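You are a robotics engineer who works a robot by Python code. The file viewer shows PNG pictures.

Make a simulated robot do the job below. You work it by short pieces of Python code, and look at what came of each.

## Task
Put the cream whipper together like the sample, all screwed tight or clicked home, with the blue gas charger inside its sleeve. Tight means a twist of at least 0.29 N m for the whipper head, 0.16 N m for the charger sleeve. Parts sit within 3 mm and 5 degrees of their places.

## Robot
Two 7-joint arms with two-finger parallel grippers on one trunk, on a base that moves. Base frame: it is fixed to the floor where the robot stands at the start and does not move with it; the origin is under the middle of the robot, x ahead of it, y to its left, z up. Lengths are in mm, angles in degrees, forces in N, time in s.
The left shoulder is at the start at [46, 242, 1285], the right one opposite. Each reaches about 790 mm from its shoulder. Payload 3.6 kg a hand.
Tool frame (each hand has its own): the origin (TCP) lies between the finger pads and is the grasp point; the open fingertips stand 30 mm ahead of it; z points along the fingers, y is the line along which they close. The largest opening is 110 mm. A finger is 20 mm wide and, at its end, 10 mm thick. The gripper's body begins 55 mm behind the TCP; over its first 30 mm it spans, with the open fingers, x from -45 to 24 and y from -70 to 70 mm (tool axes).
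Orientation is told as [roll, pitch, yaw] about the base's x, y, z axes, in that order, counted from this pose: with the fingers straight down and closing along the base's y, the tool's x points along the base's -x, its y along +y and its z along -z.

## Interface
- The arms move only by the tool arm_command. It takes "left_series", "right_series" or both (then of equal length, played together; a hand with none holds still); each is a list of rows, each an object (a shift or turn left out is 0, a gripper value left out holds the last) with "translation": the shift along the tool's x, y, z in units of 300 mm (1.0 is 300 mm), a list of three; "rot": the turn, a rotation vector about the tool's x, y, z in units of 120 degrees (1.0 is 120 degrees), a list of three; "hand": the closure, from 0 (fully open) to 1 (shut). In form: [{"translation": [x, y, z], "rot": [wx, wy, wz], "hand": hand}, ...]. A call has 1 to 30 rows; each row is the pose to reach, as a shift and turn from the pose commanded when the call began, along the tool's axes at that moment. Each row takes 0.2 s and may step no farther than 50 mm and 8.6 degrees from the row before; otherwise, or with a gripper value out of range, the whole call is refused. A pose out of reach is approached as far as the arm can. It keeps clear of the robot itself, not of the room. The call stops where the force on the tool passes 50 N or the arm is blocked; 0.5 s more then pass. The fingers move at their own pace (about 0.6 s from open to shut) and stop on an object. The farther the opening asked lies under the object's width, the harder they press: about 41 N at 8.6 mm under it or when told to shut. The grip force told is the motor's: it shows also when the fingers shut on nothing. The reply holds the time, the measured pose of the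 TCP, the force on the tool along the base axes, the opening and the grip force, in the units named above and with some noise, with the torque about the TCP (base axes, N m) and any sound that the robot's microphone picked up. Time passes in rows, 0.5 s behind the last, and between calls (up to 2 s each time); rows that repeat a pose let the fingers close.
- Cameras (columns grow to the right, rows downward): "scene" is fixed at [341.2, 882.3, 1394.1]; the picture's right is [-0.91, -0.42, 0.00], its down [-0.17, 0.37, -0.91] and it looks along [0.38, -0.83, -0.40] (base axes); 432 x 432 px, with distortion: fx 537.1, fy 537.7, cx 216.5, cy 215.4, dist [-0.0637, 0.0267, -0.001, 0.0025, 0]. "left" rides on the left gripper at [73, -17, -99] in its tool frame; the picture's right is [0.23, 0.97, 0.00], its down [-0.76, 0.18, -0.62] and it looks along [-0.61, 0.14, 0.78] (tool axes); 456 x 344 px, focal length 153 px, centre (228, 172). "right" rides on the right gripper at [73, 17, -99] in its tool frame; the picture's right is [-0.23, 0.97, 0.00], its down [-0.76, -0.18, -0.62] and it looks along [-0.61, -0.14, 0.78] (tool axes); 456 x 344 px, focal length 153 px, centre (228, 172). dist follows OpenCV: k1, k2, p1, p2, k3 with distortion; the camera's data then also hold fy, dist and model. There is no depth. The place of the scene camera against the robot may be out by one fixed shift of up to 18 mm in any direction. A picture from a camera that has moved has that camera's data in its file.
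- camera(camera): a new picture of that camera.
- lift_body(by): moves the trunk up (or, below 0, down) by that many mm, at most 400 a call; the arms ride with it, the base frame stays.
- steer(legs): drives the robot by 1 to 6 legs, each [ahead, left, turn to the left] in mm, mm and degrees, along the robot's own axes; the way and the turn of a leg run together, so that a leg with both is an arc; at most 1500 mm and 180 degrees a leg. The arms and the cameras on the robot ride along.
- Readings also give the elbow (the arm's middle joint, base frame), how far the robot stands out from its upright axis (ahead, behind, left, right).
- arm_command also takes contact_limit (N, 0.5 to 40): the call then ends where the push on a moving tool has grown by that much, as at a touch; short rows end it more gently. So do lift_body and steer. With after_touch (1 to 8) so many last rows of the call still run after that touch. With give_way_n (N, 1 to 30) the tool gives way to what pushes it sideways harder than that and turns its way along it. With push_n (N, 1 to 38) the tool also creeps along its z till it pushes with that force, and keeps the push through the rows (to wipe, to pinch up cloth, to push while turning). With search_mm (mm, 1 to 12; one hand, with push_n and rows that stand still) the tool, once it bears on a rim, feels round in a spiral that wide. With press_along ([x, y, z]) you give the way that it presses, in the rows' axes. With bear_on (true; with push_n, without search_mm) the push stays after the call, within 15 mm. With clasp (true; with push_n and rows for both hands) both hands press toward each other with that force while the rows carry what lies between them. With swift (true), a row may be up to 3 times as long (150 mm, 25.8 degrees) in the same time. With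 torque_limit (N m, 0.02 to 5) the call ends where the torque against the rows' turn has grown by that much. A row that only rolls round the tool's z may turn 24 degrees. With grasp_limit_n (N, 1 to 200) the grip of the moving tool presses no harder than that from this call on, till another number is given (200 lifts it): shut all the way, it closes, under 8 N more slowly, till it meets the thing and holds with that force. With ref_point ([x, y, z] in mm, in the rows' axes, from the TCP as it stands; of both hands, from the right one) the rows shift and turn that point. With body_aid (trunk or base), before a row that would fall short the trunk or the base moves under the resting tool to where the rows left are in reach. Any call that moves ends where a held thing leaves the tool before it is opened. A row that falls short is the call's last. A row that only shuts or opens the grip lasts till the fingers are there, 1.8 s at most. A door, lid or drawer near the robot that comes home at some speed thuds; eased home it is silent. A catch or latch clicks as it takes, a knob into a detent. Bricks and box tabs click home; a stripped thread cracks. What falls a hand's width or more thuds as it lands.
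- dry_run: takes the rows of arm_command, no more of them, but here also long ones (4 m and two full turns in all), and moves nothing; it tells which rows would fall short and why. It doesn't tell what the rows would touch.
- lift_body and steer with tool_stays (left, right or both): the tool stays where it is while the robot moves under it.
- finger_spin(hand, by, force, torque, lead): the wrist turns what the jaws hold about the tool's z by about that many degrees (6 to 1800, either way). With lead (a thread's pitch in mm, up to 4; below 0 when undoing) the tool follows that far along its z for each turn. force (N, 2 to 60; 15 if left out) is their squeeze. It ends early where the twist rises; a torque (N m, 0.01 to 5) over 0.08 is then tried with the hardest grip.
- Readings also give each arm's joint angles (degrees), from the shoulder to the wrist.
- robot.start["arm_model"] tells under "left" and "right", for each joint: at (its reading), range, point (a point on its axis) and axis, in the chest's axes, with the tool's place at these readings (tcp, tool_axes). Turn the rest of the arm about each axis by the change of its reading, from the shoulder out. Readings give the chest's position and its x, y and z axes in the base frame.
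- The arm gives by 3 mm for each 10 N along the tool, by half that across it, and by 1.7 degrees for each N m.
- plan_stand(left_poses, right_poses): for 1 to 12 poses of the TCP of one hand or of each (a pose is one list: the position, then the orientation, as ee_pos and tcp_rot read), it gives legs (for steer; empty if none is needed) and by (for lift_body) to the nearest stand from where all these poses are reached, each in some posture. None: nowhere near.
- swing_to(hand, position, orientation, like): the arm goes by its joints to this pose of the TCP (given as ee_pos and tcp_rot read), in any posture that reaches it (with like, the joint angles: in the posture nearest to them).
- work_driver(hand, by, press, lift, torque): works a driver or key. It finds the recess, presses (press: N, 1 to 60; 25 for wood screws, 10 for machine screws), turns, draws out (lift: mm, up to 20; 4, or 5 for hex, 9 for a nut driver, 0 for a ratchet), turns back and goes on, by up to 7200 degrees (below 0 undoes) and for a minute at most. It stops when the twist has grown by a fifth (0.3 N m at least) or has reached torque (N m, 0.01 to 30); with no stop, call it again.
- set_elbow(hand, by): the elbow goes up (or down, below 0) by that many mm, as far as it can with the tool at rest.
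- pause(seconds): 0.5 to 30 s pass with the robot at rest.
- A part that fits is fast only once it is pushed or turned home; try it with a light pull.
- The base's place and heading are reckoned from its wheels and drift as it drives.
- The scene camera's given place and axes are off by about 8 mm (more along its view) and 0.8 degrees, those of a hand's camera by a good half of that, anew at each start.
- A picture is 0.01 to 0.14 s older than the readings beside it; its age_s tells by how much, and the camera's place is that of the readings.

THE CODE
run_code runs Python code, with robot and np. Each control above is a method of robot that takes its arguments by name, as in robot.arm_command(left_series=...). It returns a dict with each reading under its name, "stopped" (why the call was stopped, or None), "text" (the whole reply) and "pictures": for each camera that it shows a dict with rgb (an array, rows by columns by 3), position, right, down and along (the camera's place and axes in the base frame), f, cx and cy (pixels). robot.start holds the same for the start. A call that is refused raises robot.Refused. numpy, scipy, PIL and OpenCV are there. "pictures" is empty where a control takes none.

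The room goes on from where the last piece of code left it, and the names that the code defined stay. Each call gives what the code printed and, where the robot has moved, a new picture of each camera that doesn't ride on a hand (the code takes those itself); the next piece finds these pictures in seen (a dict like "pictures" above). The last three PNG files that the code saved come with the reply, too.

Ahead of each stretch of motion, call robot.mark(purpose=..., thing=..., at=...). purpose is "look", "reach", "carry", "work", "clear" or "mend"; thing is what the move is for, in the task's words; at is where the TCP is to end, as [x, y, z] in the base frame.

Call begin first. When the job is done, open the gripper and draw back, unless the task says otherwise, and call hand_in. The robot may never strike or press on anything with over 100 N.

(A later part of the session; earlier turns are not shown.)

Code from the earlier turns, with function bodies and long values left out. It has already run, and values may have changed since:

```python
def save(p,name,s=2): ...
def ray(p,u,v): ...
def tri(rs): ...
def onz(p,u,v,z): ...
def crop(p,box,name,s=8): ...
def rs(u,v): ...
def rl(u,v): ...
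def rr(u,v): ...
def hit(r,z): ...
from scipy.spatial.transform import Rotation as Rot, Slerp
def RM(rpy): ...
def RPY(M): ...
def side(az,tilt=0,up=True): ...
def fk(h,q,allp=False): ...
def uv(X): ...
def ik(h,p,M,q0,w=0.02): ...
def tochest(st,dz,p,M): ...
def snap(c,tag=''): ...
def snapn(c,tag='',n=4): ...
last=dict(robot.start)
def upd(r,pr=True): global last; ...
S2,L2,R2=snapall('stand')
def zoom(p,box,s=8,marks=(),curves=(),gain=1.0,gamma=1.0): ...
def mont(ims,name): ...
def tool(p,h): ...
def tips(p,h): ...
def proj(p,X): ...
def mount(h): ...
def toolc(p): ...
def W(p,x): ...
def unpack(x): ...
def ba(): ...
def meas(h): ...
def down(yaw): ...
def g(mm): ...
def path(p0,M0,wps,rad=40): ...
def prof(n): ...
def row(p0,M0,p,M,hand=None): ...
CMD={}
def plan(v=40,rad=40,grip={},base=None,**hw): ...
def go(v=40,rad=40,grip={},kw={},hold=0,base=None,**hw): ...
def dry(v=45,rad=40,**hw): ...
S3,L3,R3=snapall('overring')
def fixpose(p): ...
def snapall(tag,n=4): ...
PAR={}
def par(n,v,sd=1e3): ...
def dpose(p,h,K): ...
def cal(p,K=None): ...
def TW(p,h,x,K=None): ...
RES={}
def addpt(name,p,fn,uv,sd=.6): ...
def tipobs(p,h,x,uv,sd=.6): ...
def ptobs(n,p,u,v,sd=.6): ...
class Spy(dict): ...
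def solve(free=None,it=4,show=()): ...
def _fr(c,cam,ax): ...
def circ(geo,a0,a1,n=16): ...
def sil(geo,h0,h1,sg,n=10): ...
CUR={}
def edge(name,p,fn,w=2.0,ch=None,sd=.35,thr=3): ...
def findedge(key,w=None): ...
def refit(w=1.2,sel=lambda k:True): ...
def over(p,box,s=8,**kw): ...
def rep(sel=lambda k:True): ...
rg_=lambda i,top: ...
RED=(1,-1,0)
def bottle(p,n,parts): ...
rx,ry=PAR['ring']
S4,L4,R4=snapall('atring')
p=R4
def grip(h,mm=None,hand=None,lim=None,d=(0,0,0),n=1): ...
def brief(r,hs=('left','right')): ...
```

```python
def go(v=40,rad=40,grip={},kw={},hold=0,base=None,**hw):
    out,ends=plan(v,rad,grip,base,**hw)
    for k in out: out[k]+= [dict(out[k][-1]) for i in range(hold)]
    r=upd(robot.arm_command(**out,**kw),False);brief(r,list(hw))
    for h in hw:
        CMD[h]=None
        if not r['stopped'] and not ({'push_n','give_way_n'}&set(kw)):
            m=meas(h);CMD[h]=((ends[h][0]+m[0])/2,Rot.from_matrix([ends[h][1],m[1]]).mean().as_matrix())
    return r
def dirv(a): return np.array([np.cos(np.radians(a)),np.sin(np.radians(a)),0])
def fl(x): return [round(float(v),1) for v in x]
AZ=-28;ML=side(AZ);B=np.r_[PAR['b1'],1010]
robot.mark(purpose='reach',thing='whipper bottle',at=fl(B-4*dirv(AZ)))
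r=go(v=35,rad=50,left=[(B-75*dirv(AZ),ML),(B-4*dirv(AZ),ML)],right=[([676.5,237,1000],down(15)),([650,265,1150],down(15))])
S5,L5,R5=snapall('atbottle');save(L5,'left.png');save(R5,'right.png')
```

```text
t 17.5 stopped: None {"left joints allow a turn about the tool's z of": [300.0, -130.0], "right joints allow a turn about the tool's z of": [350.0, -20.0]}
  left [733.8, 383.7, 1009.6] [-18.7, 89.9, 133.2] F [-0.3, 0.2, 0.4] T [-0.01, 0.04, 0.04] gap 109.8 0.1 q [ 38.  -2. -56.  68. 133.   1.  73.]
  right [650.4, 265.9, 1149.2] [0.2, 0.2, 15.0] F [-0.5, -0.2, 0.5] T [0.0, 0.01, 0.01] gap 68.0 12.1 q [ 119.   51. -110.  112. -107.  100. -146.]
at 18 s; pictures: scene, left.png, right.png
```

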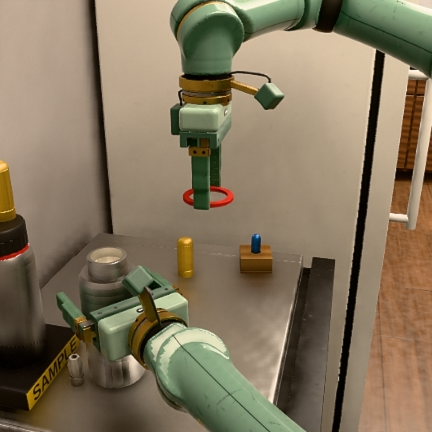

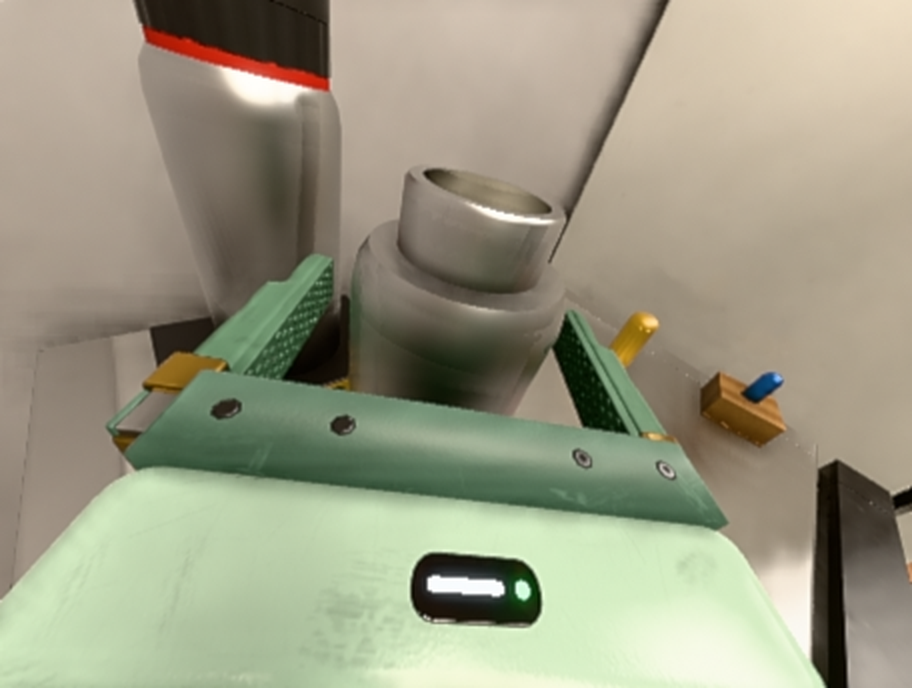

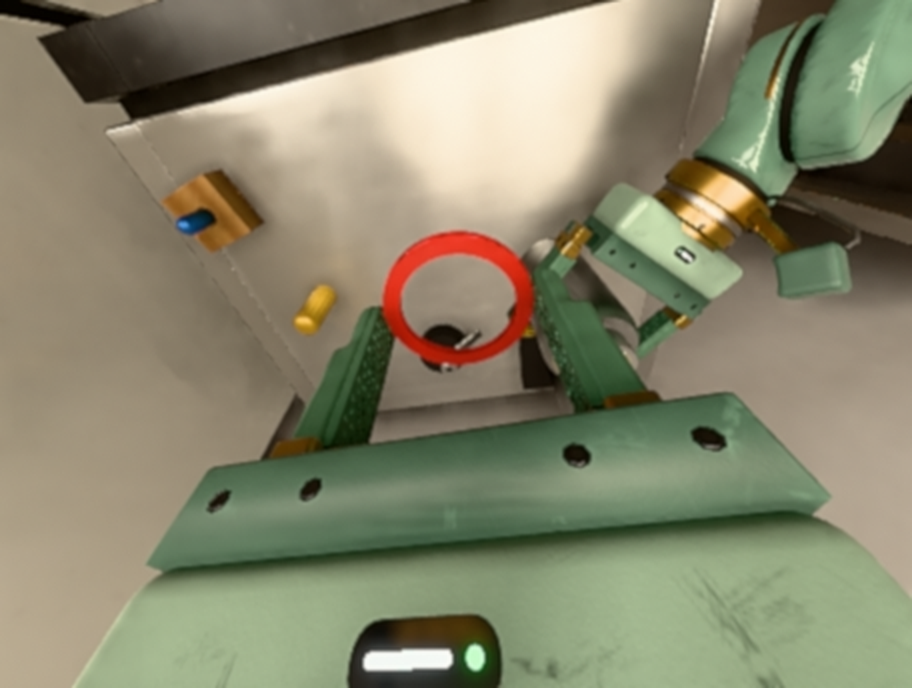

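```python
bottle(L5,'b1',dict(nl=(-16,-4),nr=(-18,-4),bl=(-85,-45),br=(-120,-65),far=(110,250)))
solve();refit(sel=lambda k:k[1]=='atbottle');solve(show=['left','b1','zn','rn','rb']);rep(lambda k:k[1]=='atbottle')
t,M=dpose(L5,'left',PAR);print('bottle in left tool',M.T@(np.r_[PAR['b1'],1010]-t))
mont([over(L5,(165,70,300,215),6),zoom(R5,(185,110,275,200),9)],'a.png')
WK=np.array([612,338,1010.])
dry(left=[(WK-4*dirv(AZ),ML)],right=[([612,338,1120],down(15))])
def ikw(h,p,M,q0=None):
    Cc=np.array(last['chest axes']).T;cc=np.array(last['chest position'])
    q,e=ik(h,Cc.T@(np.array(p)-cc),Cc.T@M,np.array(q0 if q0 is not None else last[h+'_joint angles']));pts=fk(h,q,True)[2]@Cc.T+cc
    return q.round(),round(e,1),pts[3].round()
print(ikw('left',WK-4*dirv(AZ),ML),ikw('right',[612,338,1120],down(15)),ikw('right',[612,338,1250],down(0)))
```

```text
left [ 2.32 -1.53 -1.04  0.02  0.23 -0.35] +- [0.42 0.48 0.57 0.13 0.1  0.1 ]
b1 [736.81 384.32] +- [0.68 0.59]
zn [1066.67] +- [0.45]
rn [25.44] +- [0.11]
rb [39.35] +- [0.14]
('b1nr', 'atbottle', 'left') 6 -0.2 0.28
('b1bl', 'atbottle', 'left') 1 0.39 0.0
('b1br', 'atbottle', 'left') 7 0.13 0.62
('b1far', 'atbottle', 'left') 9 0.03 0.45
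bottle in left tool [ 0.13681591 -1.78258208  2.10440697]
5 every row is in reach
(array([ 26.,   8., -66.,  96., 130.,  22.,  60.]), np.float64(0.0), array([231., 628., 998.])) (array([ 112.,   38., -107.,  113., -108.,   96., -131.]), np.float64(0.0), array([ 600.,   52., 1356.])) (array([ 127.,   37., -102.,  105.,  -99.,  111., -128.]), np.float64(0.0), array([ 575.,   51., 1422.]))
at 18 s; pictures: scene, a.png
```

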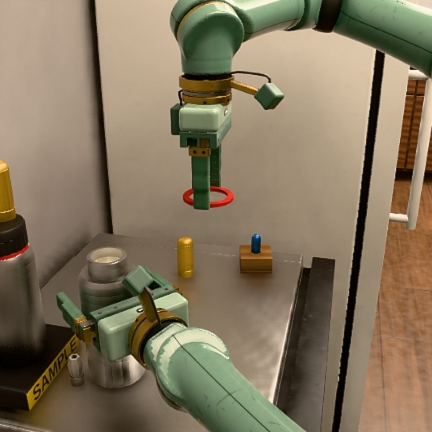

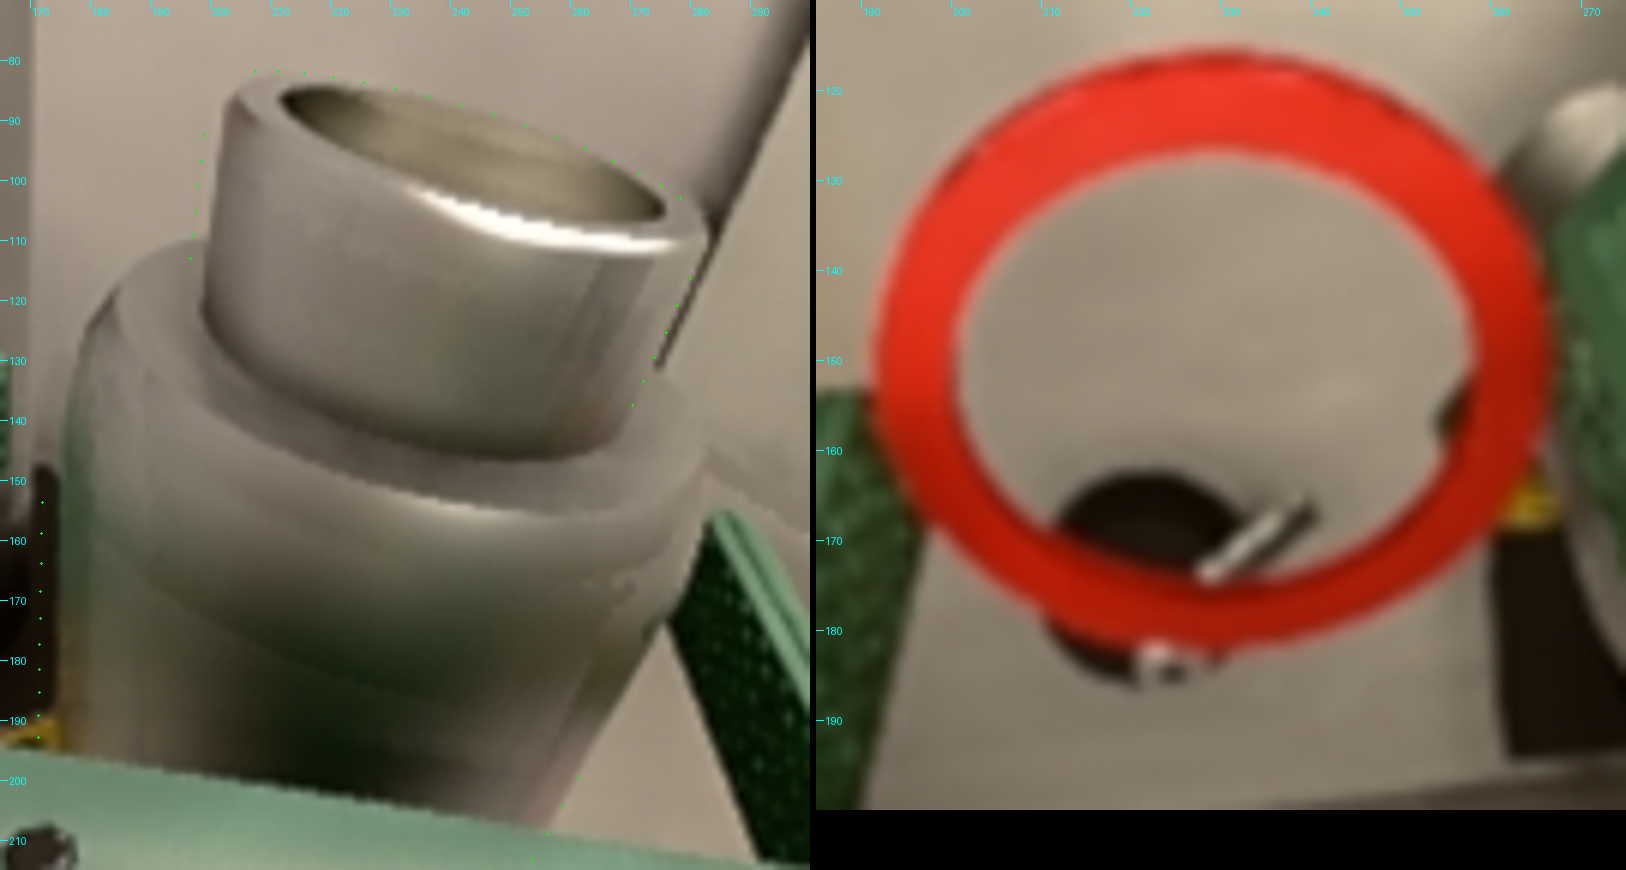

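```python
for k in [k for k in CUR if k[1]=='atbottle']: RES.pop(k,None);CUR.pop(k)
def bottleL(p,n):
    nk=lambda K:(np.r_[K[n],K['zn']],K['rn'][0]);bd=lambda K:(np.r_[K[n],K['zn']],K['rb'][0]);ni=lambda K:(np.r_[K[n],K['zn']],K['rni'][0])
    edge(n+'nl',p,sil(nk,-17,-4,-1,6),w=3.5,thr=2);edge(n+'bl',p,sil(bd,-50,-40,-1,5),w=3.5,thr=2);edge(n+'br',p,sil(bd,-110,-65,1),w=3,thr=2)
    edge(n+'in',p,circ(ni,-20,-290,24),w=3);edge(n+'foot',p,circ(lambda K:(np.r_[K[n],K['zs']],K['rn'][0]),-60,60),w=3)
par('zs',1044.5);bottleL(L5,'b1')
for i in range(2): solve();refit(2,sel=lambda k:k[1]=='atbottle')
solve(show=['left','b1','zn','zs','rn','rb']);rep(lambda k:k[1]=='atbottle')
t,M=dpose(L5,'left',PAR);bt=M.T@(np.r_[PAR['b1'],1010]-t);print('bottle in left tool',bt)
over(L5,(165,70,300,215),6).save('a.png')
if abs(bt[1])<3: r=grip('left',hand=1,lim=200,d=M[:,1]*bt[1],n=3)
```

```text
left [ 2.11 -1.16 -1.24  0.08  0.28 -0.25] +- [0.41 0.47 0.58 0.13 0.1  0.1 ]
b1 [739.02 382.18] +- [0.64 0.54]
zn [1066.16] +- [0.45]
zs [1044.01] +- [0.55]
rn [25.54] +- [0.1]
rb [39.63] +- [0.14]
('b1nl', 'atbottle', 'left') 6 0.0 0.16
('b1bl', 'atbottle', 'left') 5 0.17 0.6
('b1br', 'atbottle', 'left') 9 0.23 0.97
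('b1in', 'atbottle', 'left') 24 -0.16 0.51
('b1foot', 'atbottle', 'left') 16 0.0 0.17
bottle in left tool [ 0.38257274 -0.58760903  5.51361157]
t 18.7 stopped: None {'left_mean force': [-1.19, -0.16, 0.65], 'right_mean force': [0.19, -0.22, 0.2], "left joints allow a turn about the tool's z of": [300.0, -130.0]}
  left [734.6, 385.1, 1010.3] [-16.6, 89.9, 135.5] F [-1.7, -0.3, -0.3] T [-0.03, -0.02, 0.04] gap 76.9 41.1 q [ 38.  -2. -56.  68. 132.   2.  73.]
at 19 s; pictures: scene, a.png
```

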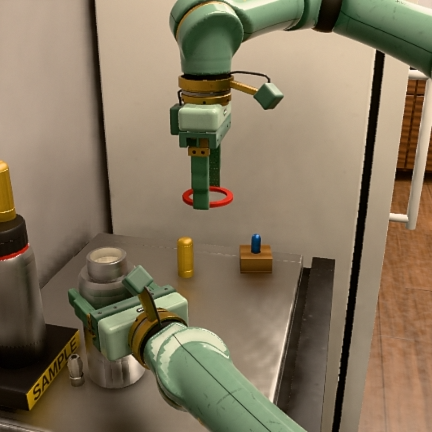

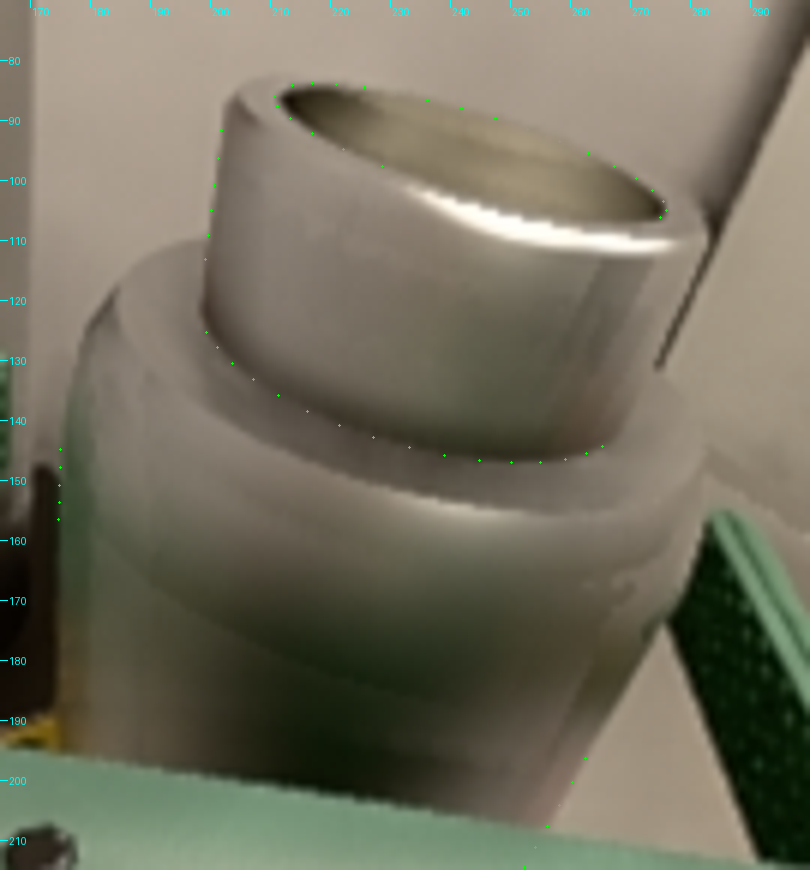

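```python
CMD['left']=None;p0,M0=meas('left');TL=WK-5.5*dirv(AZ)
robot.mark(purpose='carry',thing='whipper bottle and red gasket',at=fl(TL))
r=go(v=16,rad=15,left=[(p0+[-2,-1,12],M0),(TL+[0,0,12],M0),(TL+[0,0,0.3],M0)],right=[([612,338,1146],down(15)),([612,338,1112],down(15))],hold=0)
S6,L6,R6=snapall('work');save(L6,'left.png');save(R6,'right.png')
```

```text
t 22.2 stopped: None {"left joints allow a turn about the tool's z of": [290.0, -150.0], "right joints allow a turn about the tool's z of": [330.0, -40.0]}
  left [606.2, 340.2, 1010.5] [-5.3, 89.7, 146.8] F [0.7, -0.5, -9.4] T [0.01, 0.06, 0.01] gap 76.9 40.6 q [ 28.   9. -70.  98. 127.  26.  65.]
  right [610.9, 338.2, 1112.9] [0.2, 0.2, 15.0] F [0.0, -0.6, -1.5] T [0.01, -0.03, 0.0] gap 68.0 11.6 q [ 111.   39. -107.  113. -108.   95. -130.]
at 22 s; pictures: scene, left.png, right.png
```

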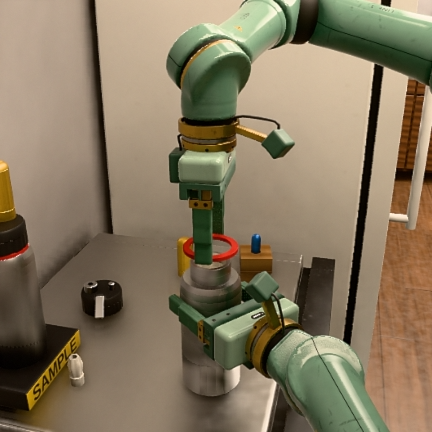

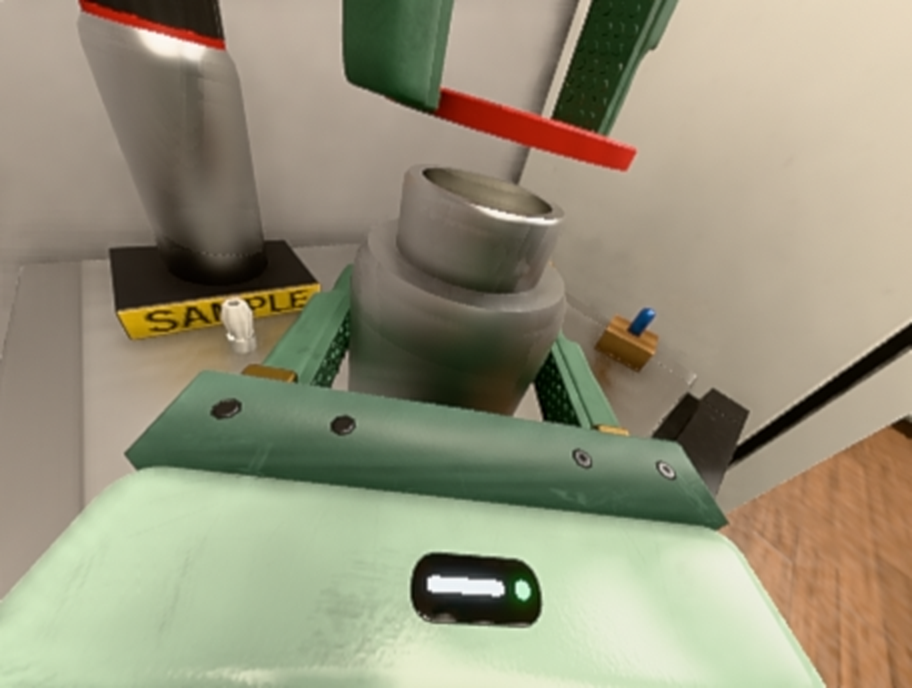

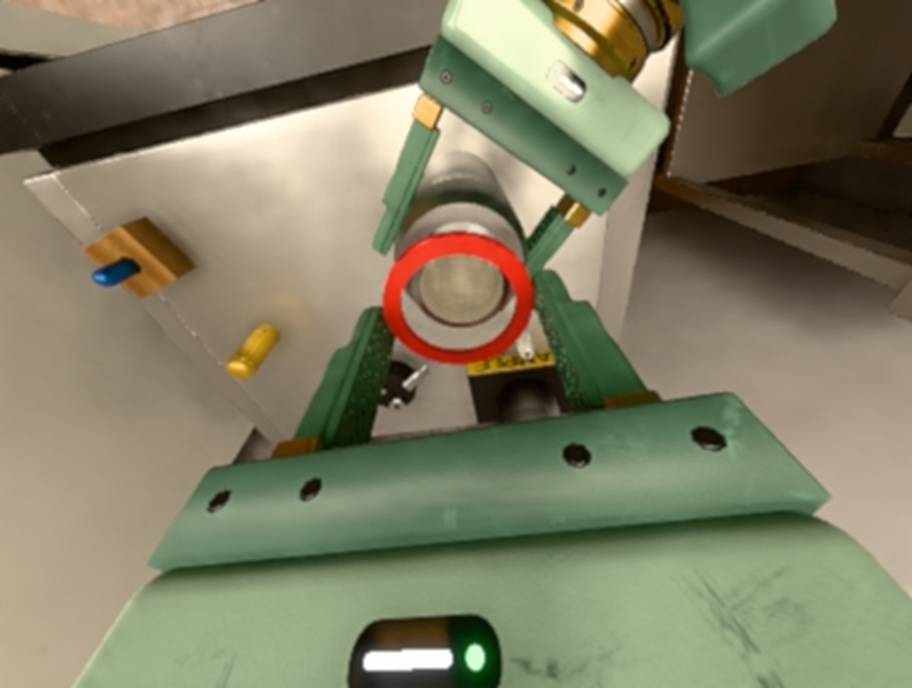

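```python
def rel(h,d,v=2,kw={},yaw=0,hold=0,grip={}):
    p0,M0=meas(h)
    return go(v=v,kw=kw,base={h:(p0,M0)},hold=hold,grip=grip,**{h:[(p0+np.array(d,float),Rot.from_euler('z',yaw,degrees=True).as_matrix()@M0)]})
r=rel('left',(0,0,-2.4),v=1,kw=dict(contact_limit=11),hold=0)
S7,L7,R7=snapall('work2')
par('b2',WK[:2]+[-1,0])
bottleL(L7,'b2');bottle(L7,'b2',dict(nr=(-16,-4)))
bottle(S7,'b2',dict(bl=(-170,-100)))
bottle(R7,'b2',dict(**{'in':(70,290)}))
par('rh',[1.2,0,31.3,0,0],[2,1,1,.03,.03])
def held(p,n,r,h):   # circle of a held part: n=(x,y,z of its lower end in the tool, tilt x, tilt y), h mm above that end
    def geo(K):
        t,M=dpose(p,'right',K);k=K[n];ax=M@np.array([k[3],k[4],-1.]);ax/=np.linalg.norm(ax)
        return t+M@k[:3]+ax*(h(K) if callable(h) else h),(r(K) if callable(r) else r),ax
    return geo
hr=lambda p,i,top:held(p,'rh',lambda K:K['ringd'][i],lambda K:top*K['ringd'][2])
for p in (R5,R7):
    edge('rh_of',p,circ(hr(p,0,1),100,260),ch=RED);edge('rh_on',p,circ(hr(p,0,0),-50,50),ch=(0,1,1));edge('rh_in',p,circ(hr(p,1,1),-60,60),ch=RED);edge('rh_if',p,circ(hr(p,1,0),110,250),ch=(0,1,1))
edge('rh_s',L7,sil(hr(L7,0,0),1,3.5,1,3),w=3);edge('rh_t',L7,circ(hr(L7,0,1),-10,60),w=2.5);edge('rh_b',L7,circ(hr(L7,0,0),-10,60),w=2.5)
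for p in (S5,S7):
    edge('rh_on',p,circ(hr(p,0,0),15,75,8),ch=RED);edge('rh_of',p,circ(hr(p,0,1),100,140,6),ch=RED);edge('rh_of2',p,circ(hr(p,0,1),240,265,4),ch=RED);edge('rh_on2',p,circ(hr(p,0,0),-85,-60,4),ch=RED)
for i in range(2): solve();refit(1.5,sel=lambda k:k[1]=='work2')
solve(show=['scene','left','right','b2','zn','zs','rh','ringd','d_work2left','d_work2right']);rep(lambda k:k[1]=='work2')
print('ring centre',hr(R7,0,0)(PAR))
mont([over(L7,(165,25,325,215),5),over(S7,(170,215,255,300),8)],'a.png');over(R7,(180,70,290,215),7).save('b.png')
```

```text
t 23.3 stopped: None {"left joints allow a turn about the tool's z of": [290.0, -150.0]}
  left [606.8, 341.0, 1008.5] [-41.3, 89.9, 110.7] F [0.3, -0.2, -1.1] T [0.08, 0.05, 0.03] gap 76.9 41.1 q [ 28.   9. -70.  97. 126.  25.  65.]
scene [-3.22  3.94 10.08  0.53 -0.5  -0.18] +- [1.   0.99 1.12 0.08 0.08 0.07]
left [ 2.18 -1.24 -1.88  0.04  0.28 -0.31] +- [0.38 0.4  0.47 0.11 0.09 0.09]
right [-1.43 -4.84  5.17 -0.11 -0.01  0.34] +- [0.37 0.4  0.43 0.13 0.11 0.12]
b2 [611.14 339.37] +- [0.35 0.37]
zn [1066.18] +- [0.33]
zs [1044.07] +- [0.37]
rh [ 6.100e-01 -2.700e-01  3.084e+01  1.000e-02  0.000e+00] +- [0.26 0.23 0.33 0.   0.  ]
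ringd [33.86 26.58  4.56] +- [0.1  0.1  0.09]
d_work2left [-0.07 -0.07  0.54 -0.03  0.05 -0.  ] +- [0.31 0.31 0.26 0.1  0.1  0.12]
d_work2right [ 0.45 -0.2   0.26  0.   -0.07  0.  ] +- [0.27 0.31 0.28 0.11 0.11 0.12]
('b2nl', 'work2', 'left') 6 0.03 0.1
('b2bl', 'work2', 'left') 5 0.23 0.6
('b2br', 'work2', 'left') 8 0.11 0.66
('b2in', 'work2', 'left') 24 -0.05 0.41
('b2foot', 'work2', 'left') 16 -0.06 0.27
('b2nr', 'work2', 'left') 6 -0.16 0.35
('b2bl', 'work2', 'scene') 10 0.18 0.13
('b2in', 'work2', 'right') 20 -0.07 0.16
('rh_of', 'work2', 'right') 16 0.4 0.24
('rh_on', 'work2', 'right') 16 -0.37 0.29
('rh_in', 'work2', 'right') 16 0.54 0.2
('rh_if', 'work2', 'right') 16 -0.34 0.1
('rh_s', 'work2', 'left') 3 0.08 0.05
('rh_t', 'work2', 'left') 16 0.21 0.97
('rh_b', 'work2', 'left') 16 -0.07 0.17
('rh_on', 'work2', 'scene') 8 -0.01 0.12
('rh_of', 'work2', 'scene') 6 -0.15 0.06
('rh_of2', 'work2', 'scene') 4 -0.12 0.09
('rh_on2', 'work2', 'scene') 4 0.2 0.22
ring centre (array([ 610.43241598,  337.75725739, 1082.31977549]), np.float64(33.8585487529136), array([-0.00342117, -0.00175916,  0.9999926 ]))
at 23 s; pictures: scene, a.png, b.png
```

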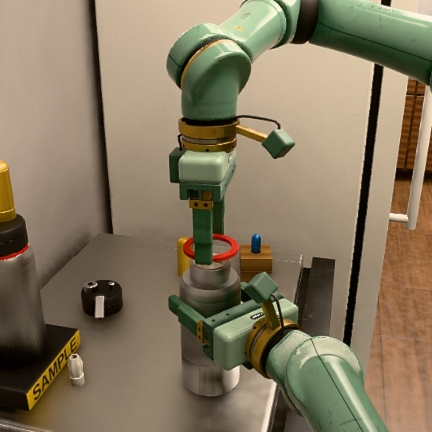

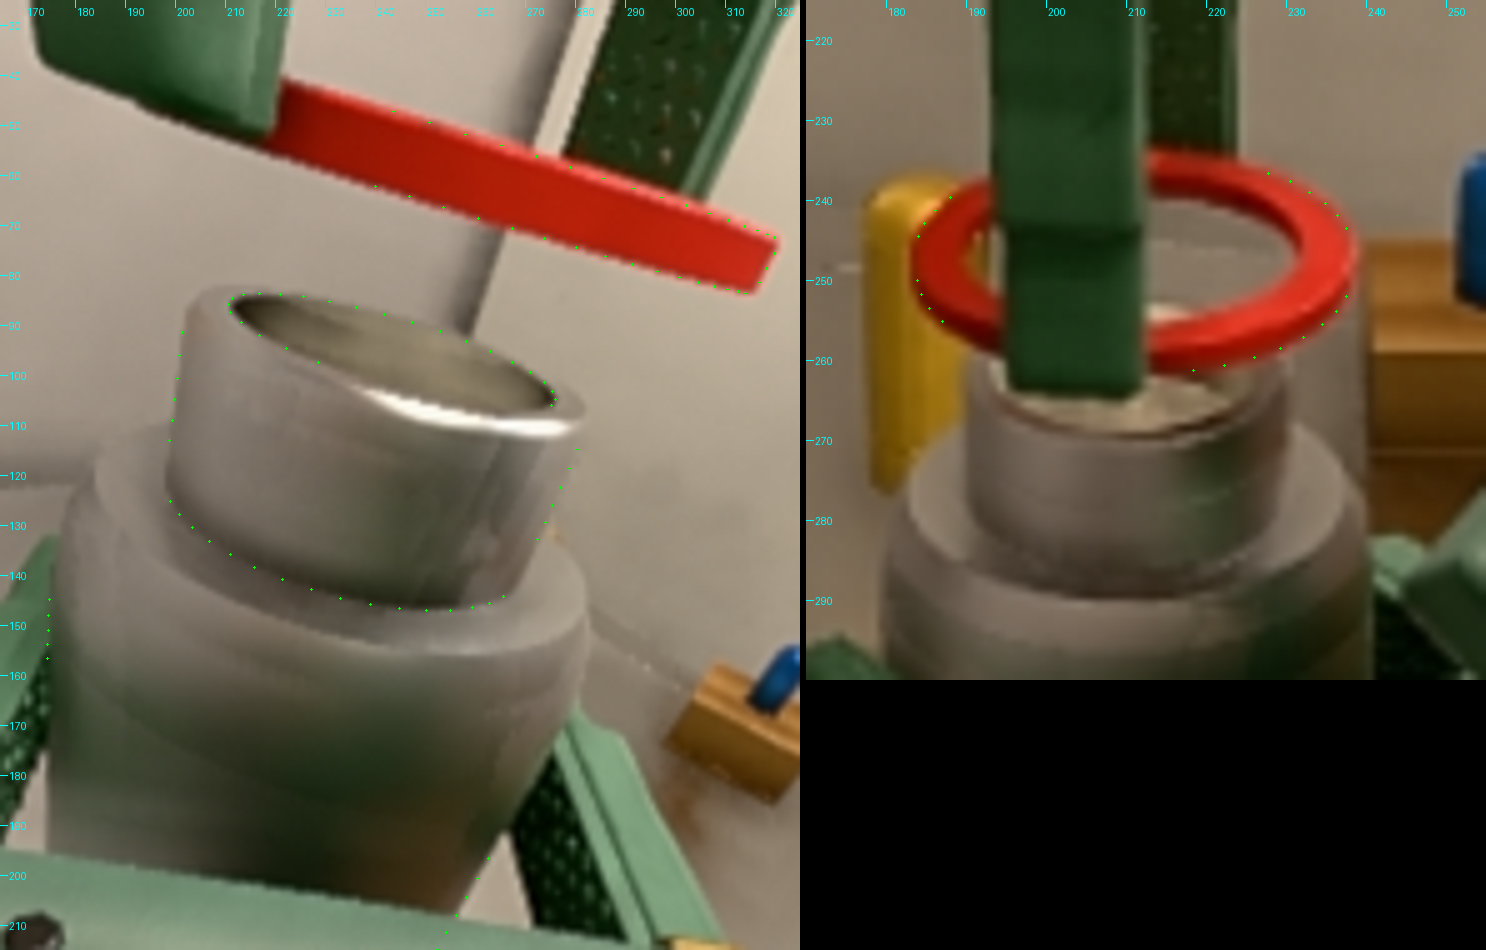

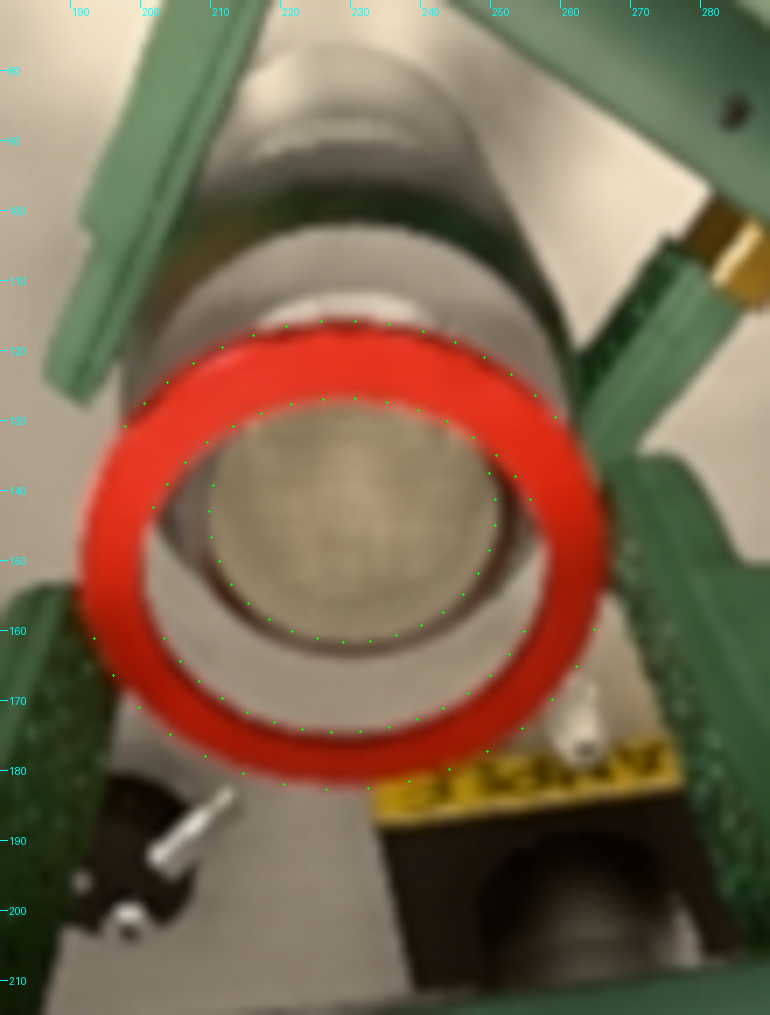

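```python
p0,M0=dpose(R7,'right',PAR);c=hr(R7,0,0)(PAR)[0];d=np.r_[PAR['b2']-c[:2],0]
robot.mark(purpose='carry',thing='red gasket',at=fl(p0+d+[0,0,-38]))
r=go(v=5,rad=4,kw=dict(contact_limit=3),base={'right':(p0,M0)},right=[(p0+d+[0,0,-9],M0),(p0+d+[0,0,-38],M0)])
S8,L8,R8=snapall('ringon')
mont([zoom(L8,(150,40,325,215),5),zoom(S8,(170,230,255,315),8)],'a.png')
```

```text
t 26.4 stopped: stopped in row 11 (right hand): the force on the tool changed by as much as was asked; the commanded pose now lies on the row's line, as far along as the tool got {"right joints allow a turn about the tool's z of": [330.0, -40.0]}
  right [612.0, 339.6, 1076.5] [0.2, 0.2, 15.0] F [-0.7, -0.2, 1.4] T [-0.01, 0.03, 0.0] gap 68.0 12.0 q [ 107.   38. -109.  113. -112.   91. -128.]
at 26 s; pictures: scene, a.png
```

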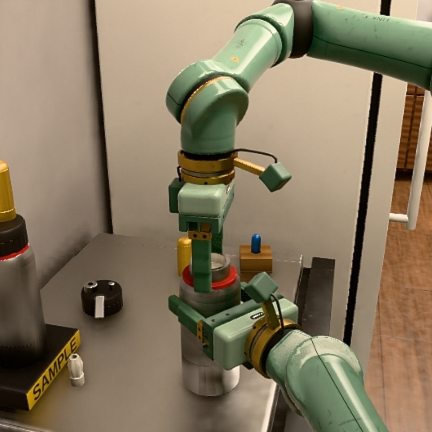

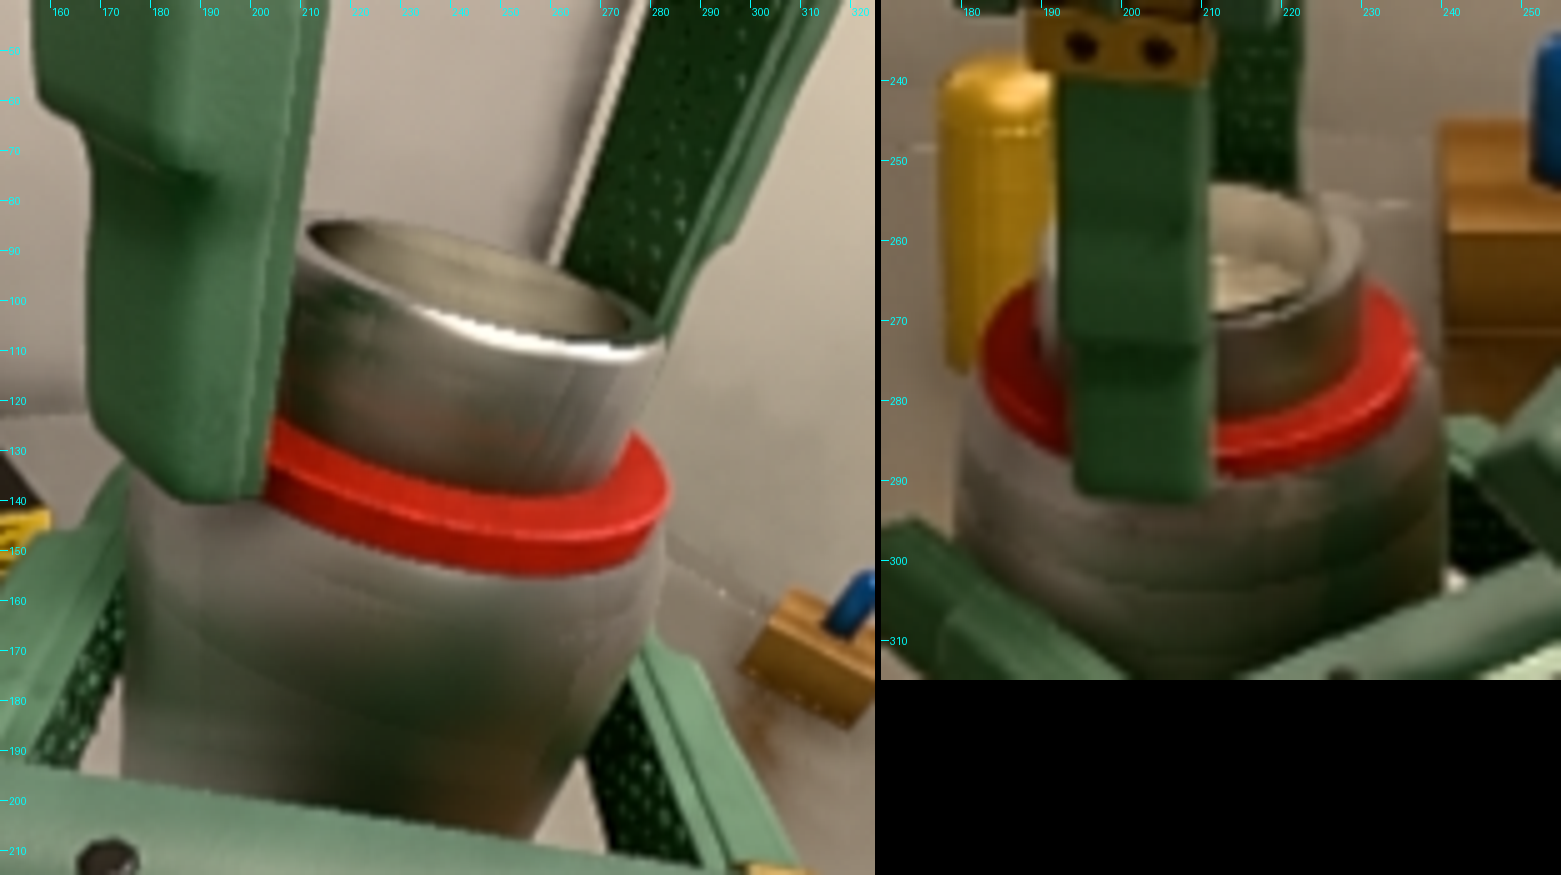

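```python
mont([zoom(S7,(72,270,132,330),13,gamma=.55),zoom(R7,(180,172,225,212),16,gamma=.6)],'a.png')
T=lambda *o:tri([ray(cal(p),u,v) for p,u,v in o])
print('inlet',T((S7,90.6,284.3),(R7,198.6,201.8),(R5,224,184)))
print('spout',T((S7,111.3,283.8),(R7,191.7,196),(R2,151.7,163)))
print('lever root',T((S7,99.7,296),(R7,202.7,193.5),(R5,229,174.5)))
print('lever tip',T((S7,99.3,317.8),(R7,213.5,183.6),(R5,240.3,165.8)))
print('nozzle top',T((S7,74.3,356.4),(R7,263.5,177),(L3,176,140.7)))
```

```text
inlet (array([873.3, 261.3, 920.8]), [2.4, 2.1, 1.0])
spout (array([841.6, 246.3, 924.8]), [1.0, 1.5, 2.3])
lever root (array([845.3, 274.5, 913.3]), [2.1, 0.7, 1.7])
lever tip (array([826.1, 304.6, 895. ]), [1.6, 1.7, 0.5])
nozzle top (array([773.8, 428.4, 923.8]), [0.8, 0.7, 0.1])
at 26 s; pictures: a.png
```

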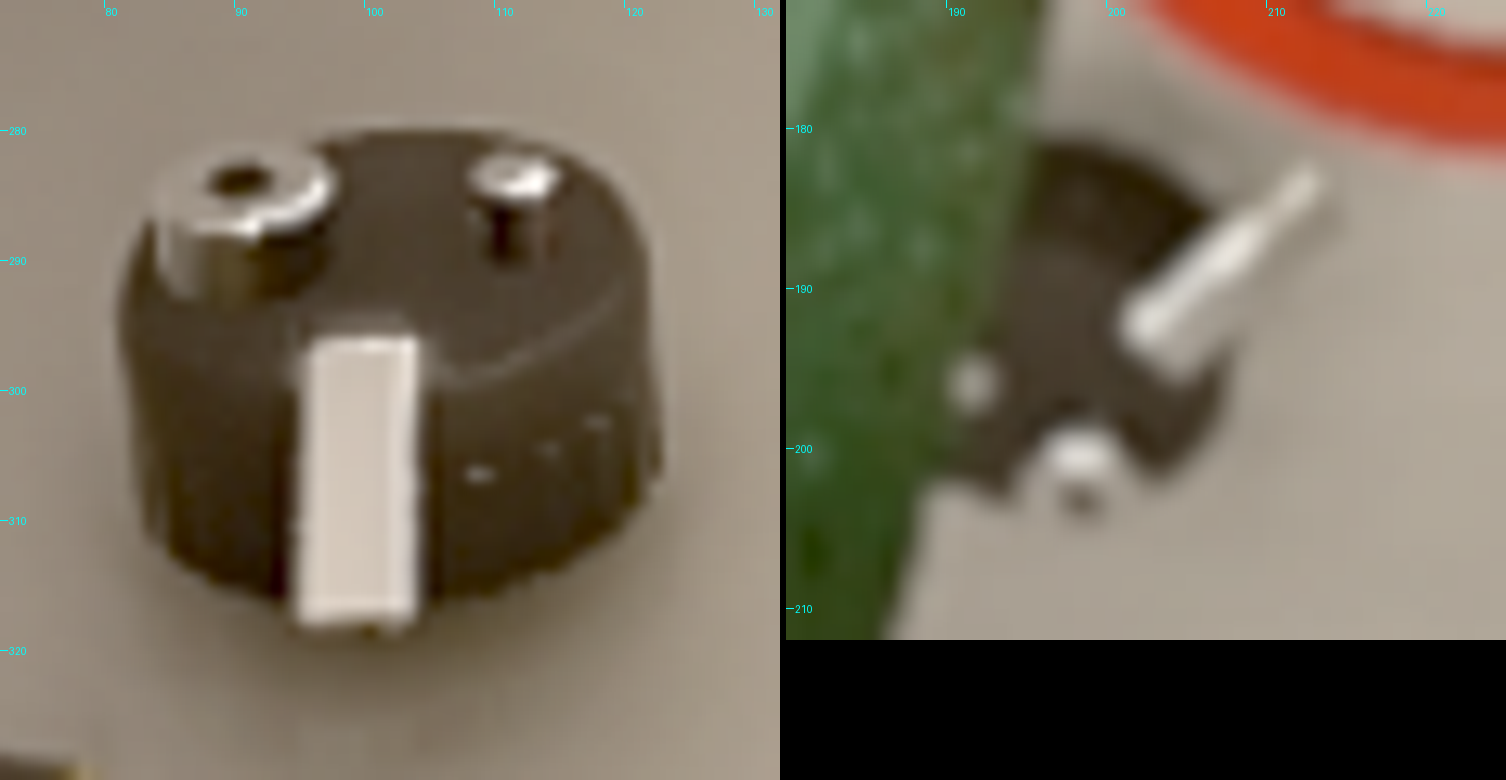

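```python
robot.mark(purpose='clear',thing='red gasket',at=[612,339,1120])
r=grip('right',mm=92)
CMD['right']=None;p0,M0=meas('right')
w=[(p0+[0,0,55],M0),([790,255,1100],down(-25)),([857,254,975],down(-55))]
print(ikw('right',[857,254,915],down(-55)))
d=dry(v=42,rad=50,right=w)
if 'every row is in reach' in d['text']:
    robot.mark(purpose='reach',thing='whipper head',at=[857,254,975])
    r=go(v=42,rad=50,right=w)
    S9,L9,R9=snapall('overhead');save(L9,'left.png');zoom(R9,(150,60,320,200),7,gamma=.7).save('a.png')
```

```text
t 27.1 stopped: None {'left_mean force': [-0.66, -0.63, -6.12], 'right_mean force': [0.1, -0.06, 0.4], "right joints allow a turn about the tool's z of": [330.0, -40.0]}
  right [611.5, 339.8, 1076.3] [0.2, 0.3, 15.0] F [-0.2, 0.1, -0.5] T [-0.01, -0.02, -0.01] gap 92.1 0.0 q [ 107.   38. -109.  113. -112.   91. -127.]
(array([  79.,   19., -103.,   24., -103.,   83., -122.]), np.float64(0.1), array([ 601.,  158., 1199.]))
14 every row is in reach
t 30.4 stopped: None {"right joints allow a turn about the tool's z of": [290.0, -50.0]}
  right [857.9, 252.4, 977.9] [-0.1, -0.4, -54.9] F [0.4, -0.4, -0.4] T [-0.01, 0.01, -0.03] gap 92.1 0.0 q [  88.   27. -107.   41. -104.   87. -115.]
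at 30 s; pictures: scene, left.png, a.png
```

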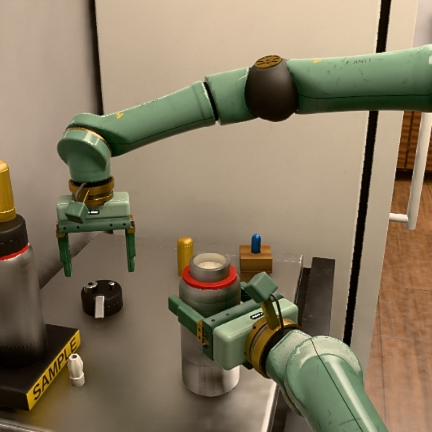

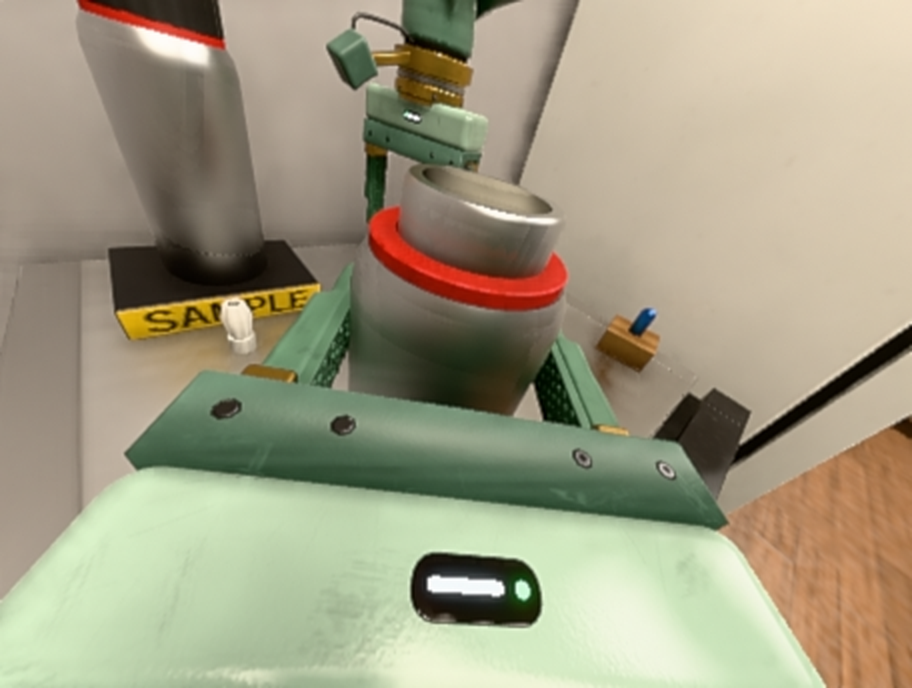

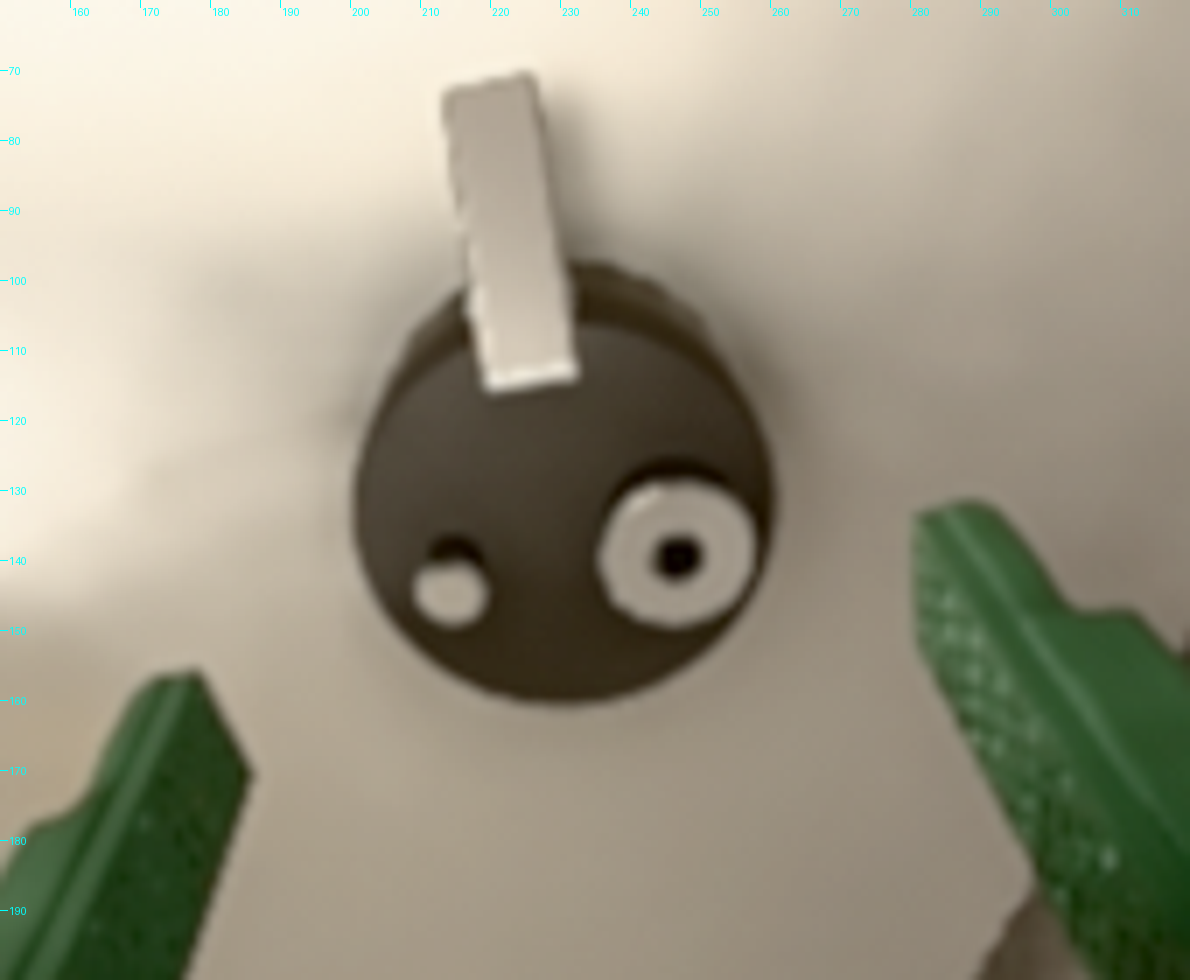

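```python
par('inl0',T((S7,90.6,284.1),(R9,246.7,139.2))[0]);par('spt0',T((S7,111.3,283.6),(R9,214.5,144.5))[0])
ptobs('inl0',S7,90.6,284.1,.3);ptobs('inl0',R9,246.7,139.2,.3);ptobs('spt0',S7,111.3,283.6,.35);ptobs('spt0',R9,214.5,144.5,.3)
par('h0',(PAR['inl0']+PAR['spt0'])[:2]/2);par('hd',[33.5,32,34],[2,3,1])
print(PAR['inl0'],PAR['spt0'])
ht=lambda K:(np.r_[K['h0'],K['zt']+K['hd'][1]],K['hd'][0]);hb=lambda K:(np.r_[K['h0'],K['zt']],K['hd'][2])
edge('h_top',R9,circ(ht,85,275,20),w=3);edge('h_b1',R9,circ(hb,20,50,6),w=3);edge('h_b2',R9,circ(hb,-50,-25,6),w=3)
edge('h_top',S7,circ(ht,95,195),w=2);edge('h_b1',S7,circ(hb,20,80,6));edge('h_b2',S7,circ(hb,-80,-25,6));edge('h_l',S7,sil(hb,3,28,-1));edge('h_r',S7,sil(hb,3,28,1))
for i in range(2): solve();refit(1.5,sel=lambda k:k[0][:2]=='h_')
solve(show=['scene','right','h0','hd','inl0','spt0','zt','d_overheadright']);rep(lambda k:k[0][:2]=='h_')
print('lever',T((S7,99.7,296),(R9,226,115.3)),T((S7,99.3,317.8),(R9,219.5,71.8)))
def tp(p,h,gap):
    X=np.array([[sx*10,sy*y,30] for sy in(1,-1) for y in (gap/2,gap/2+10) for sx in(1,-1)],float);return proj(cal(p),TW(p,h,X))
mont([over(R9,(185,85,275,175),8,gamma=.7),zoom(S9,(50,240,145,330),8,marks=tp(S9,'right',92))],'a.png')
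```

```text
[874.5 261.1 923.2] [845.3 242.2 921.8]
scene [-3.83  4.35 10.07  0.57 -0.44 -0.12] +- [0.89 0.95 1.06 0.07 0.07 0.06]
right [-1.48 -4.8   4.83 -0.09 -0.03  0.36] +- [0.37 0.4  0.42 0.13 0.11 0.11]
h0 [860.09 252.01] +- [0.45 0.48]
hd [33.18 31.6  34.26] +- [0.47 0.74 0.21]
inl0 [873.76 261.7  924.2 ] +- [0.65 0.72 1.03]
spt0 [844.75 242.62 922.56] +- [0.54 0.81 1.06]
zt [879.45] +- [0.34]
d_overheadright [-0.08  0.33  0.08  0.05  0.02  0.  ] +- [0.35 0.35 0.38 0.12 0.12 0.12]
('h_top', 'overhead', 'right') 19 0.05 0.36
('h_b1', 'overhead', 'right') 5 0.23 0.32
('h_b2', 'overhead', 'right') 6 0.13 0.3
('h_top', 'work2', 'scene') 15 0.04 0.58
('h_b1', 'work2', 'scene') 6 -0.27 0.19
('h_b2', 'work2', 'scene') 6 -0.18 0.35
('h_l', 'work2', 'scene') 10 0.13 0.14
('h_r', 'work2', 'scene') 10 -0.0 0.14
lever (array([846.1, 274.3, 915.4]), [0.4, 0.4]) (array([827.5, 303.9, 895.9]), [0.1, 0.1])
at 30 s; pictures: a.png
```

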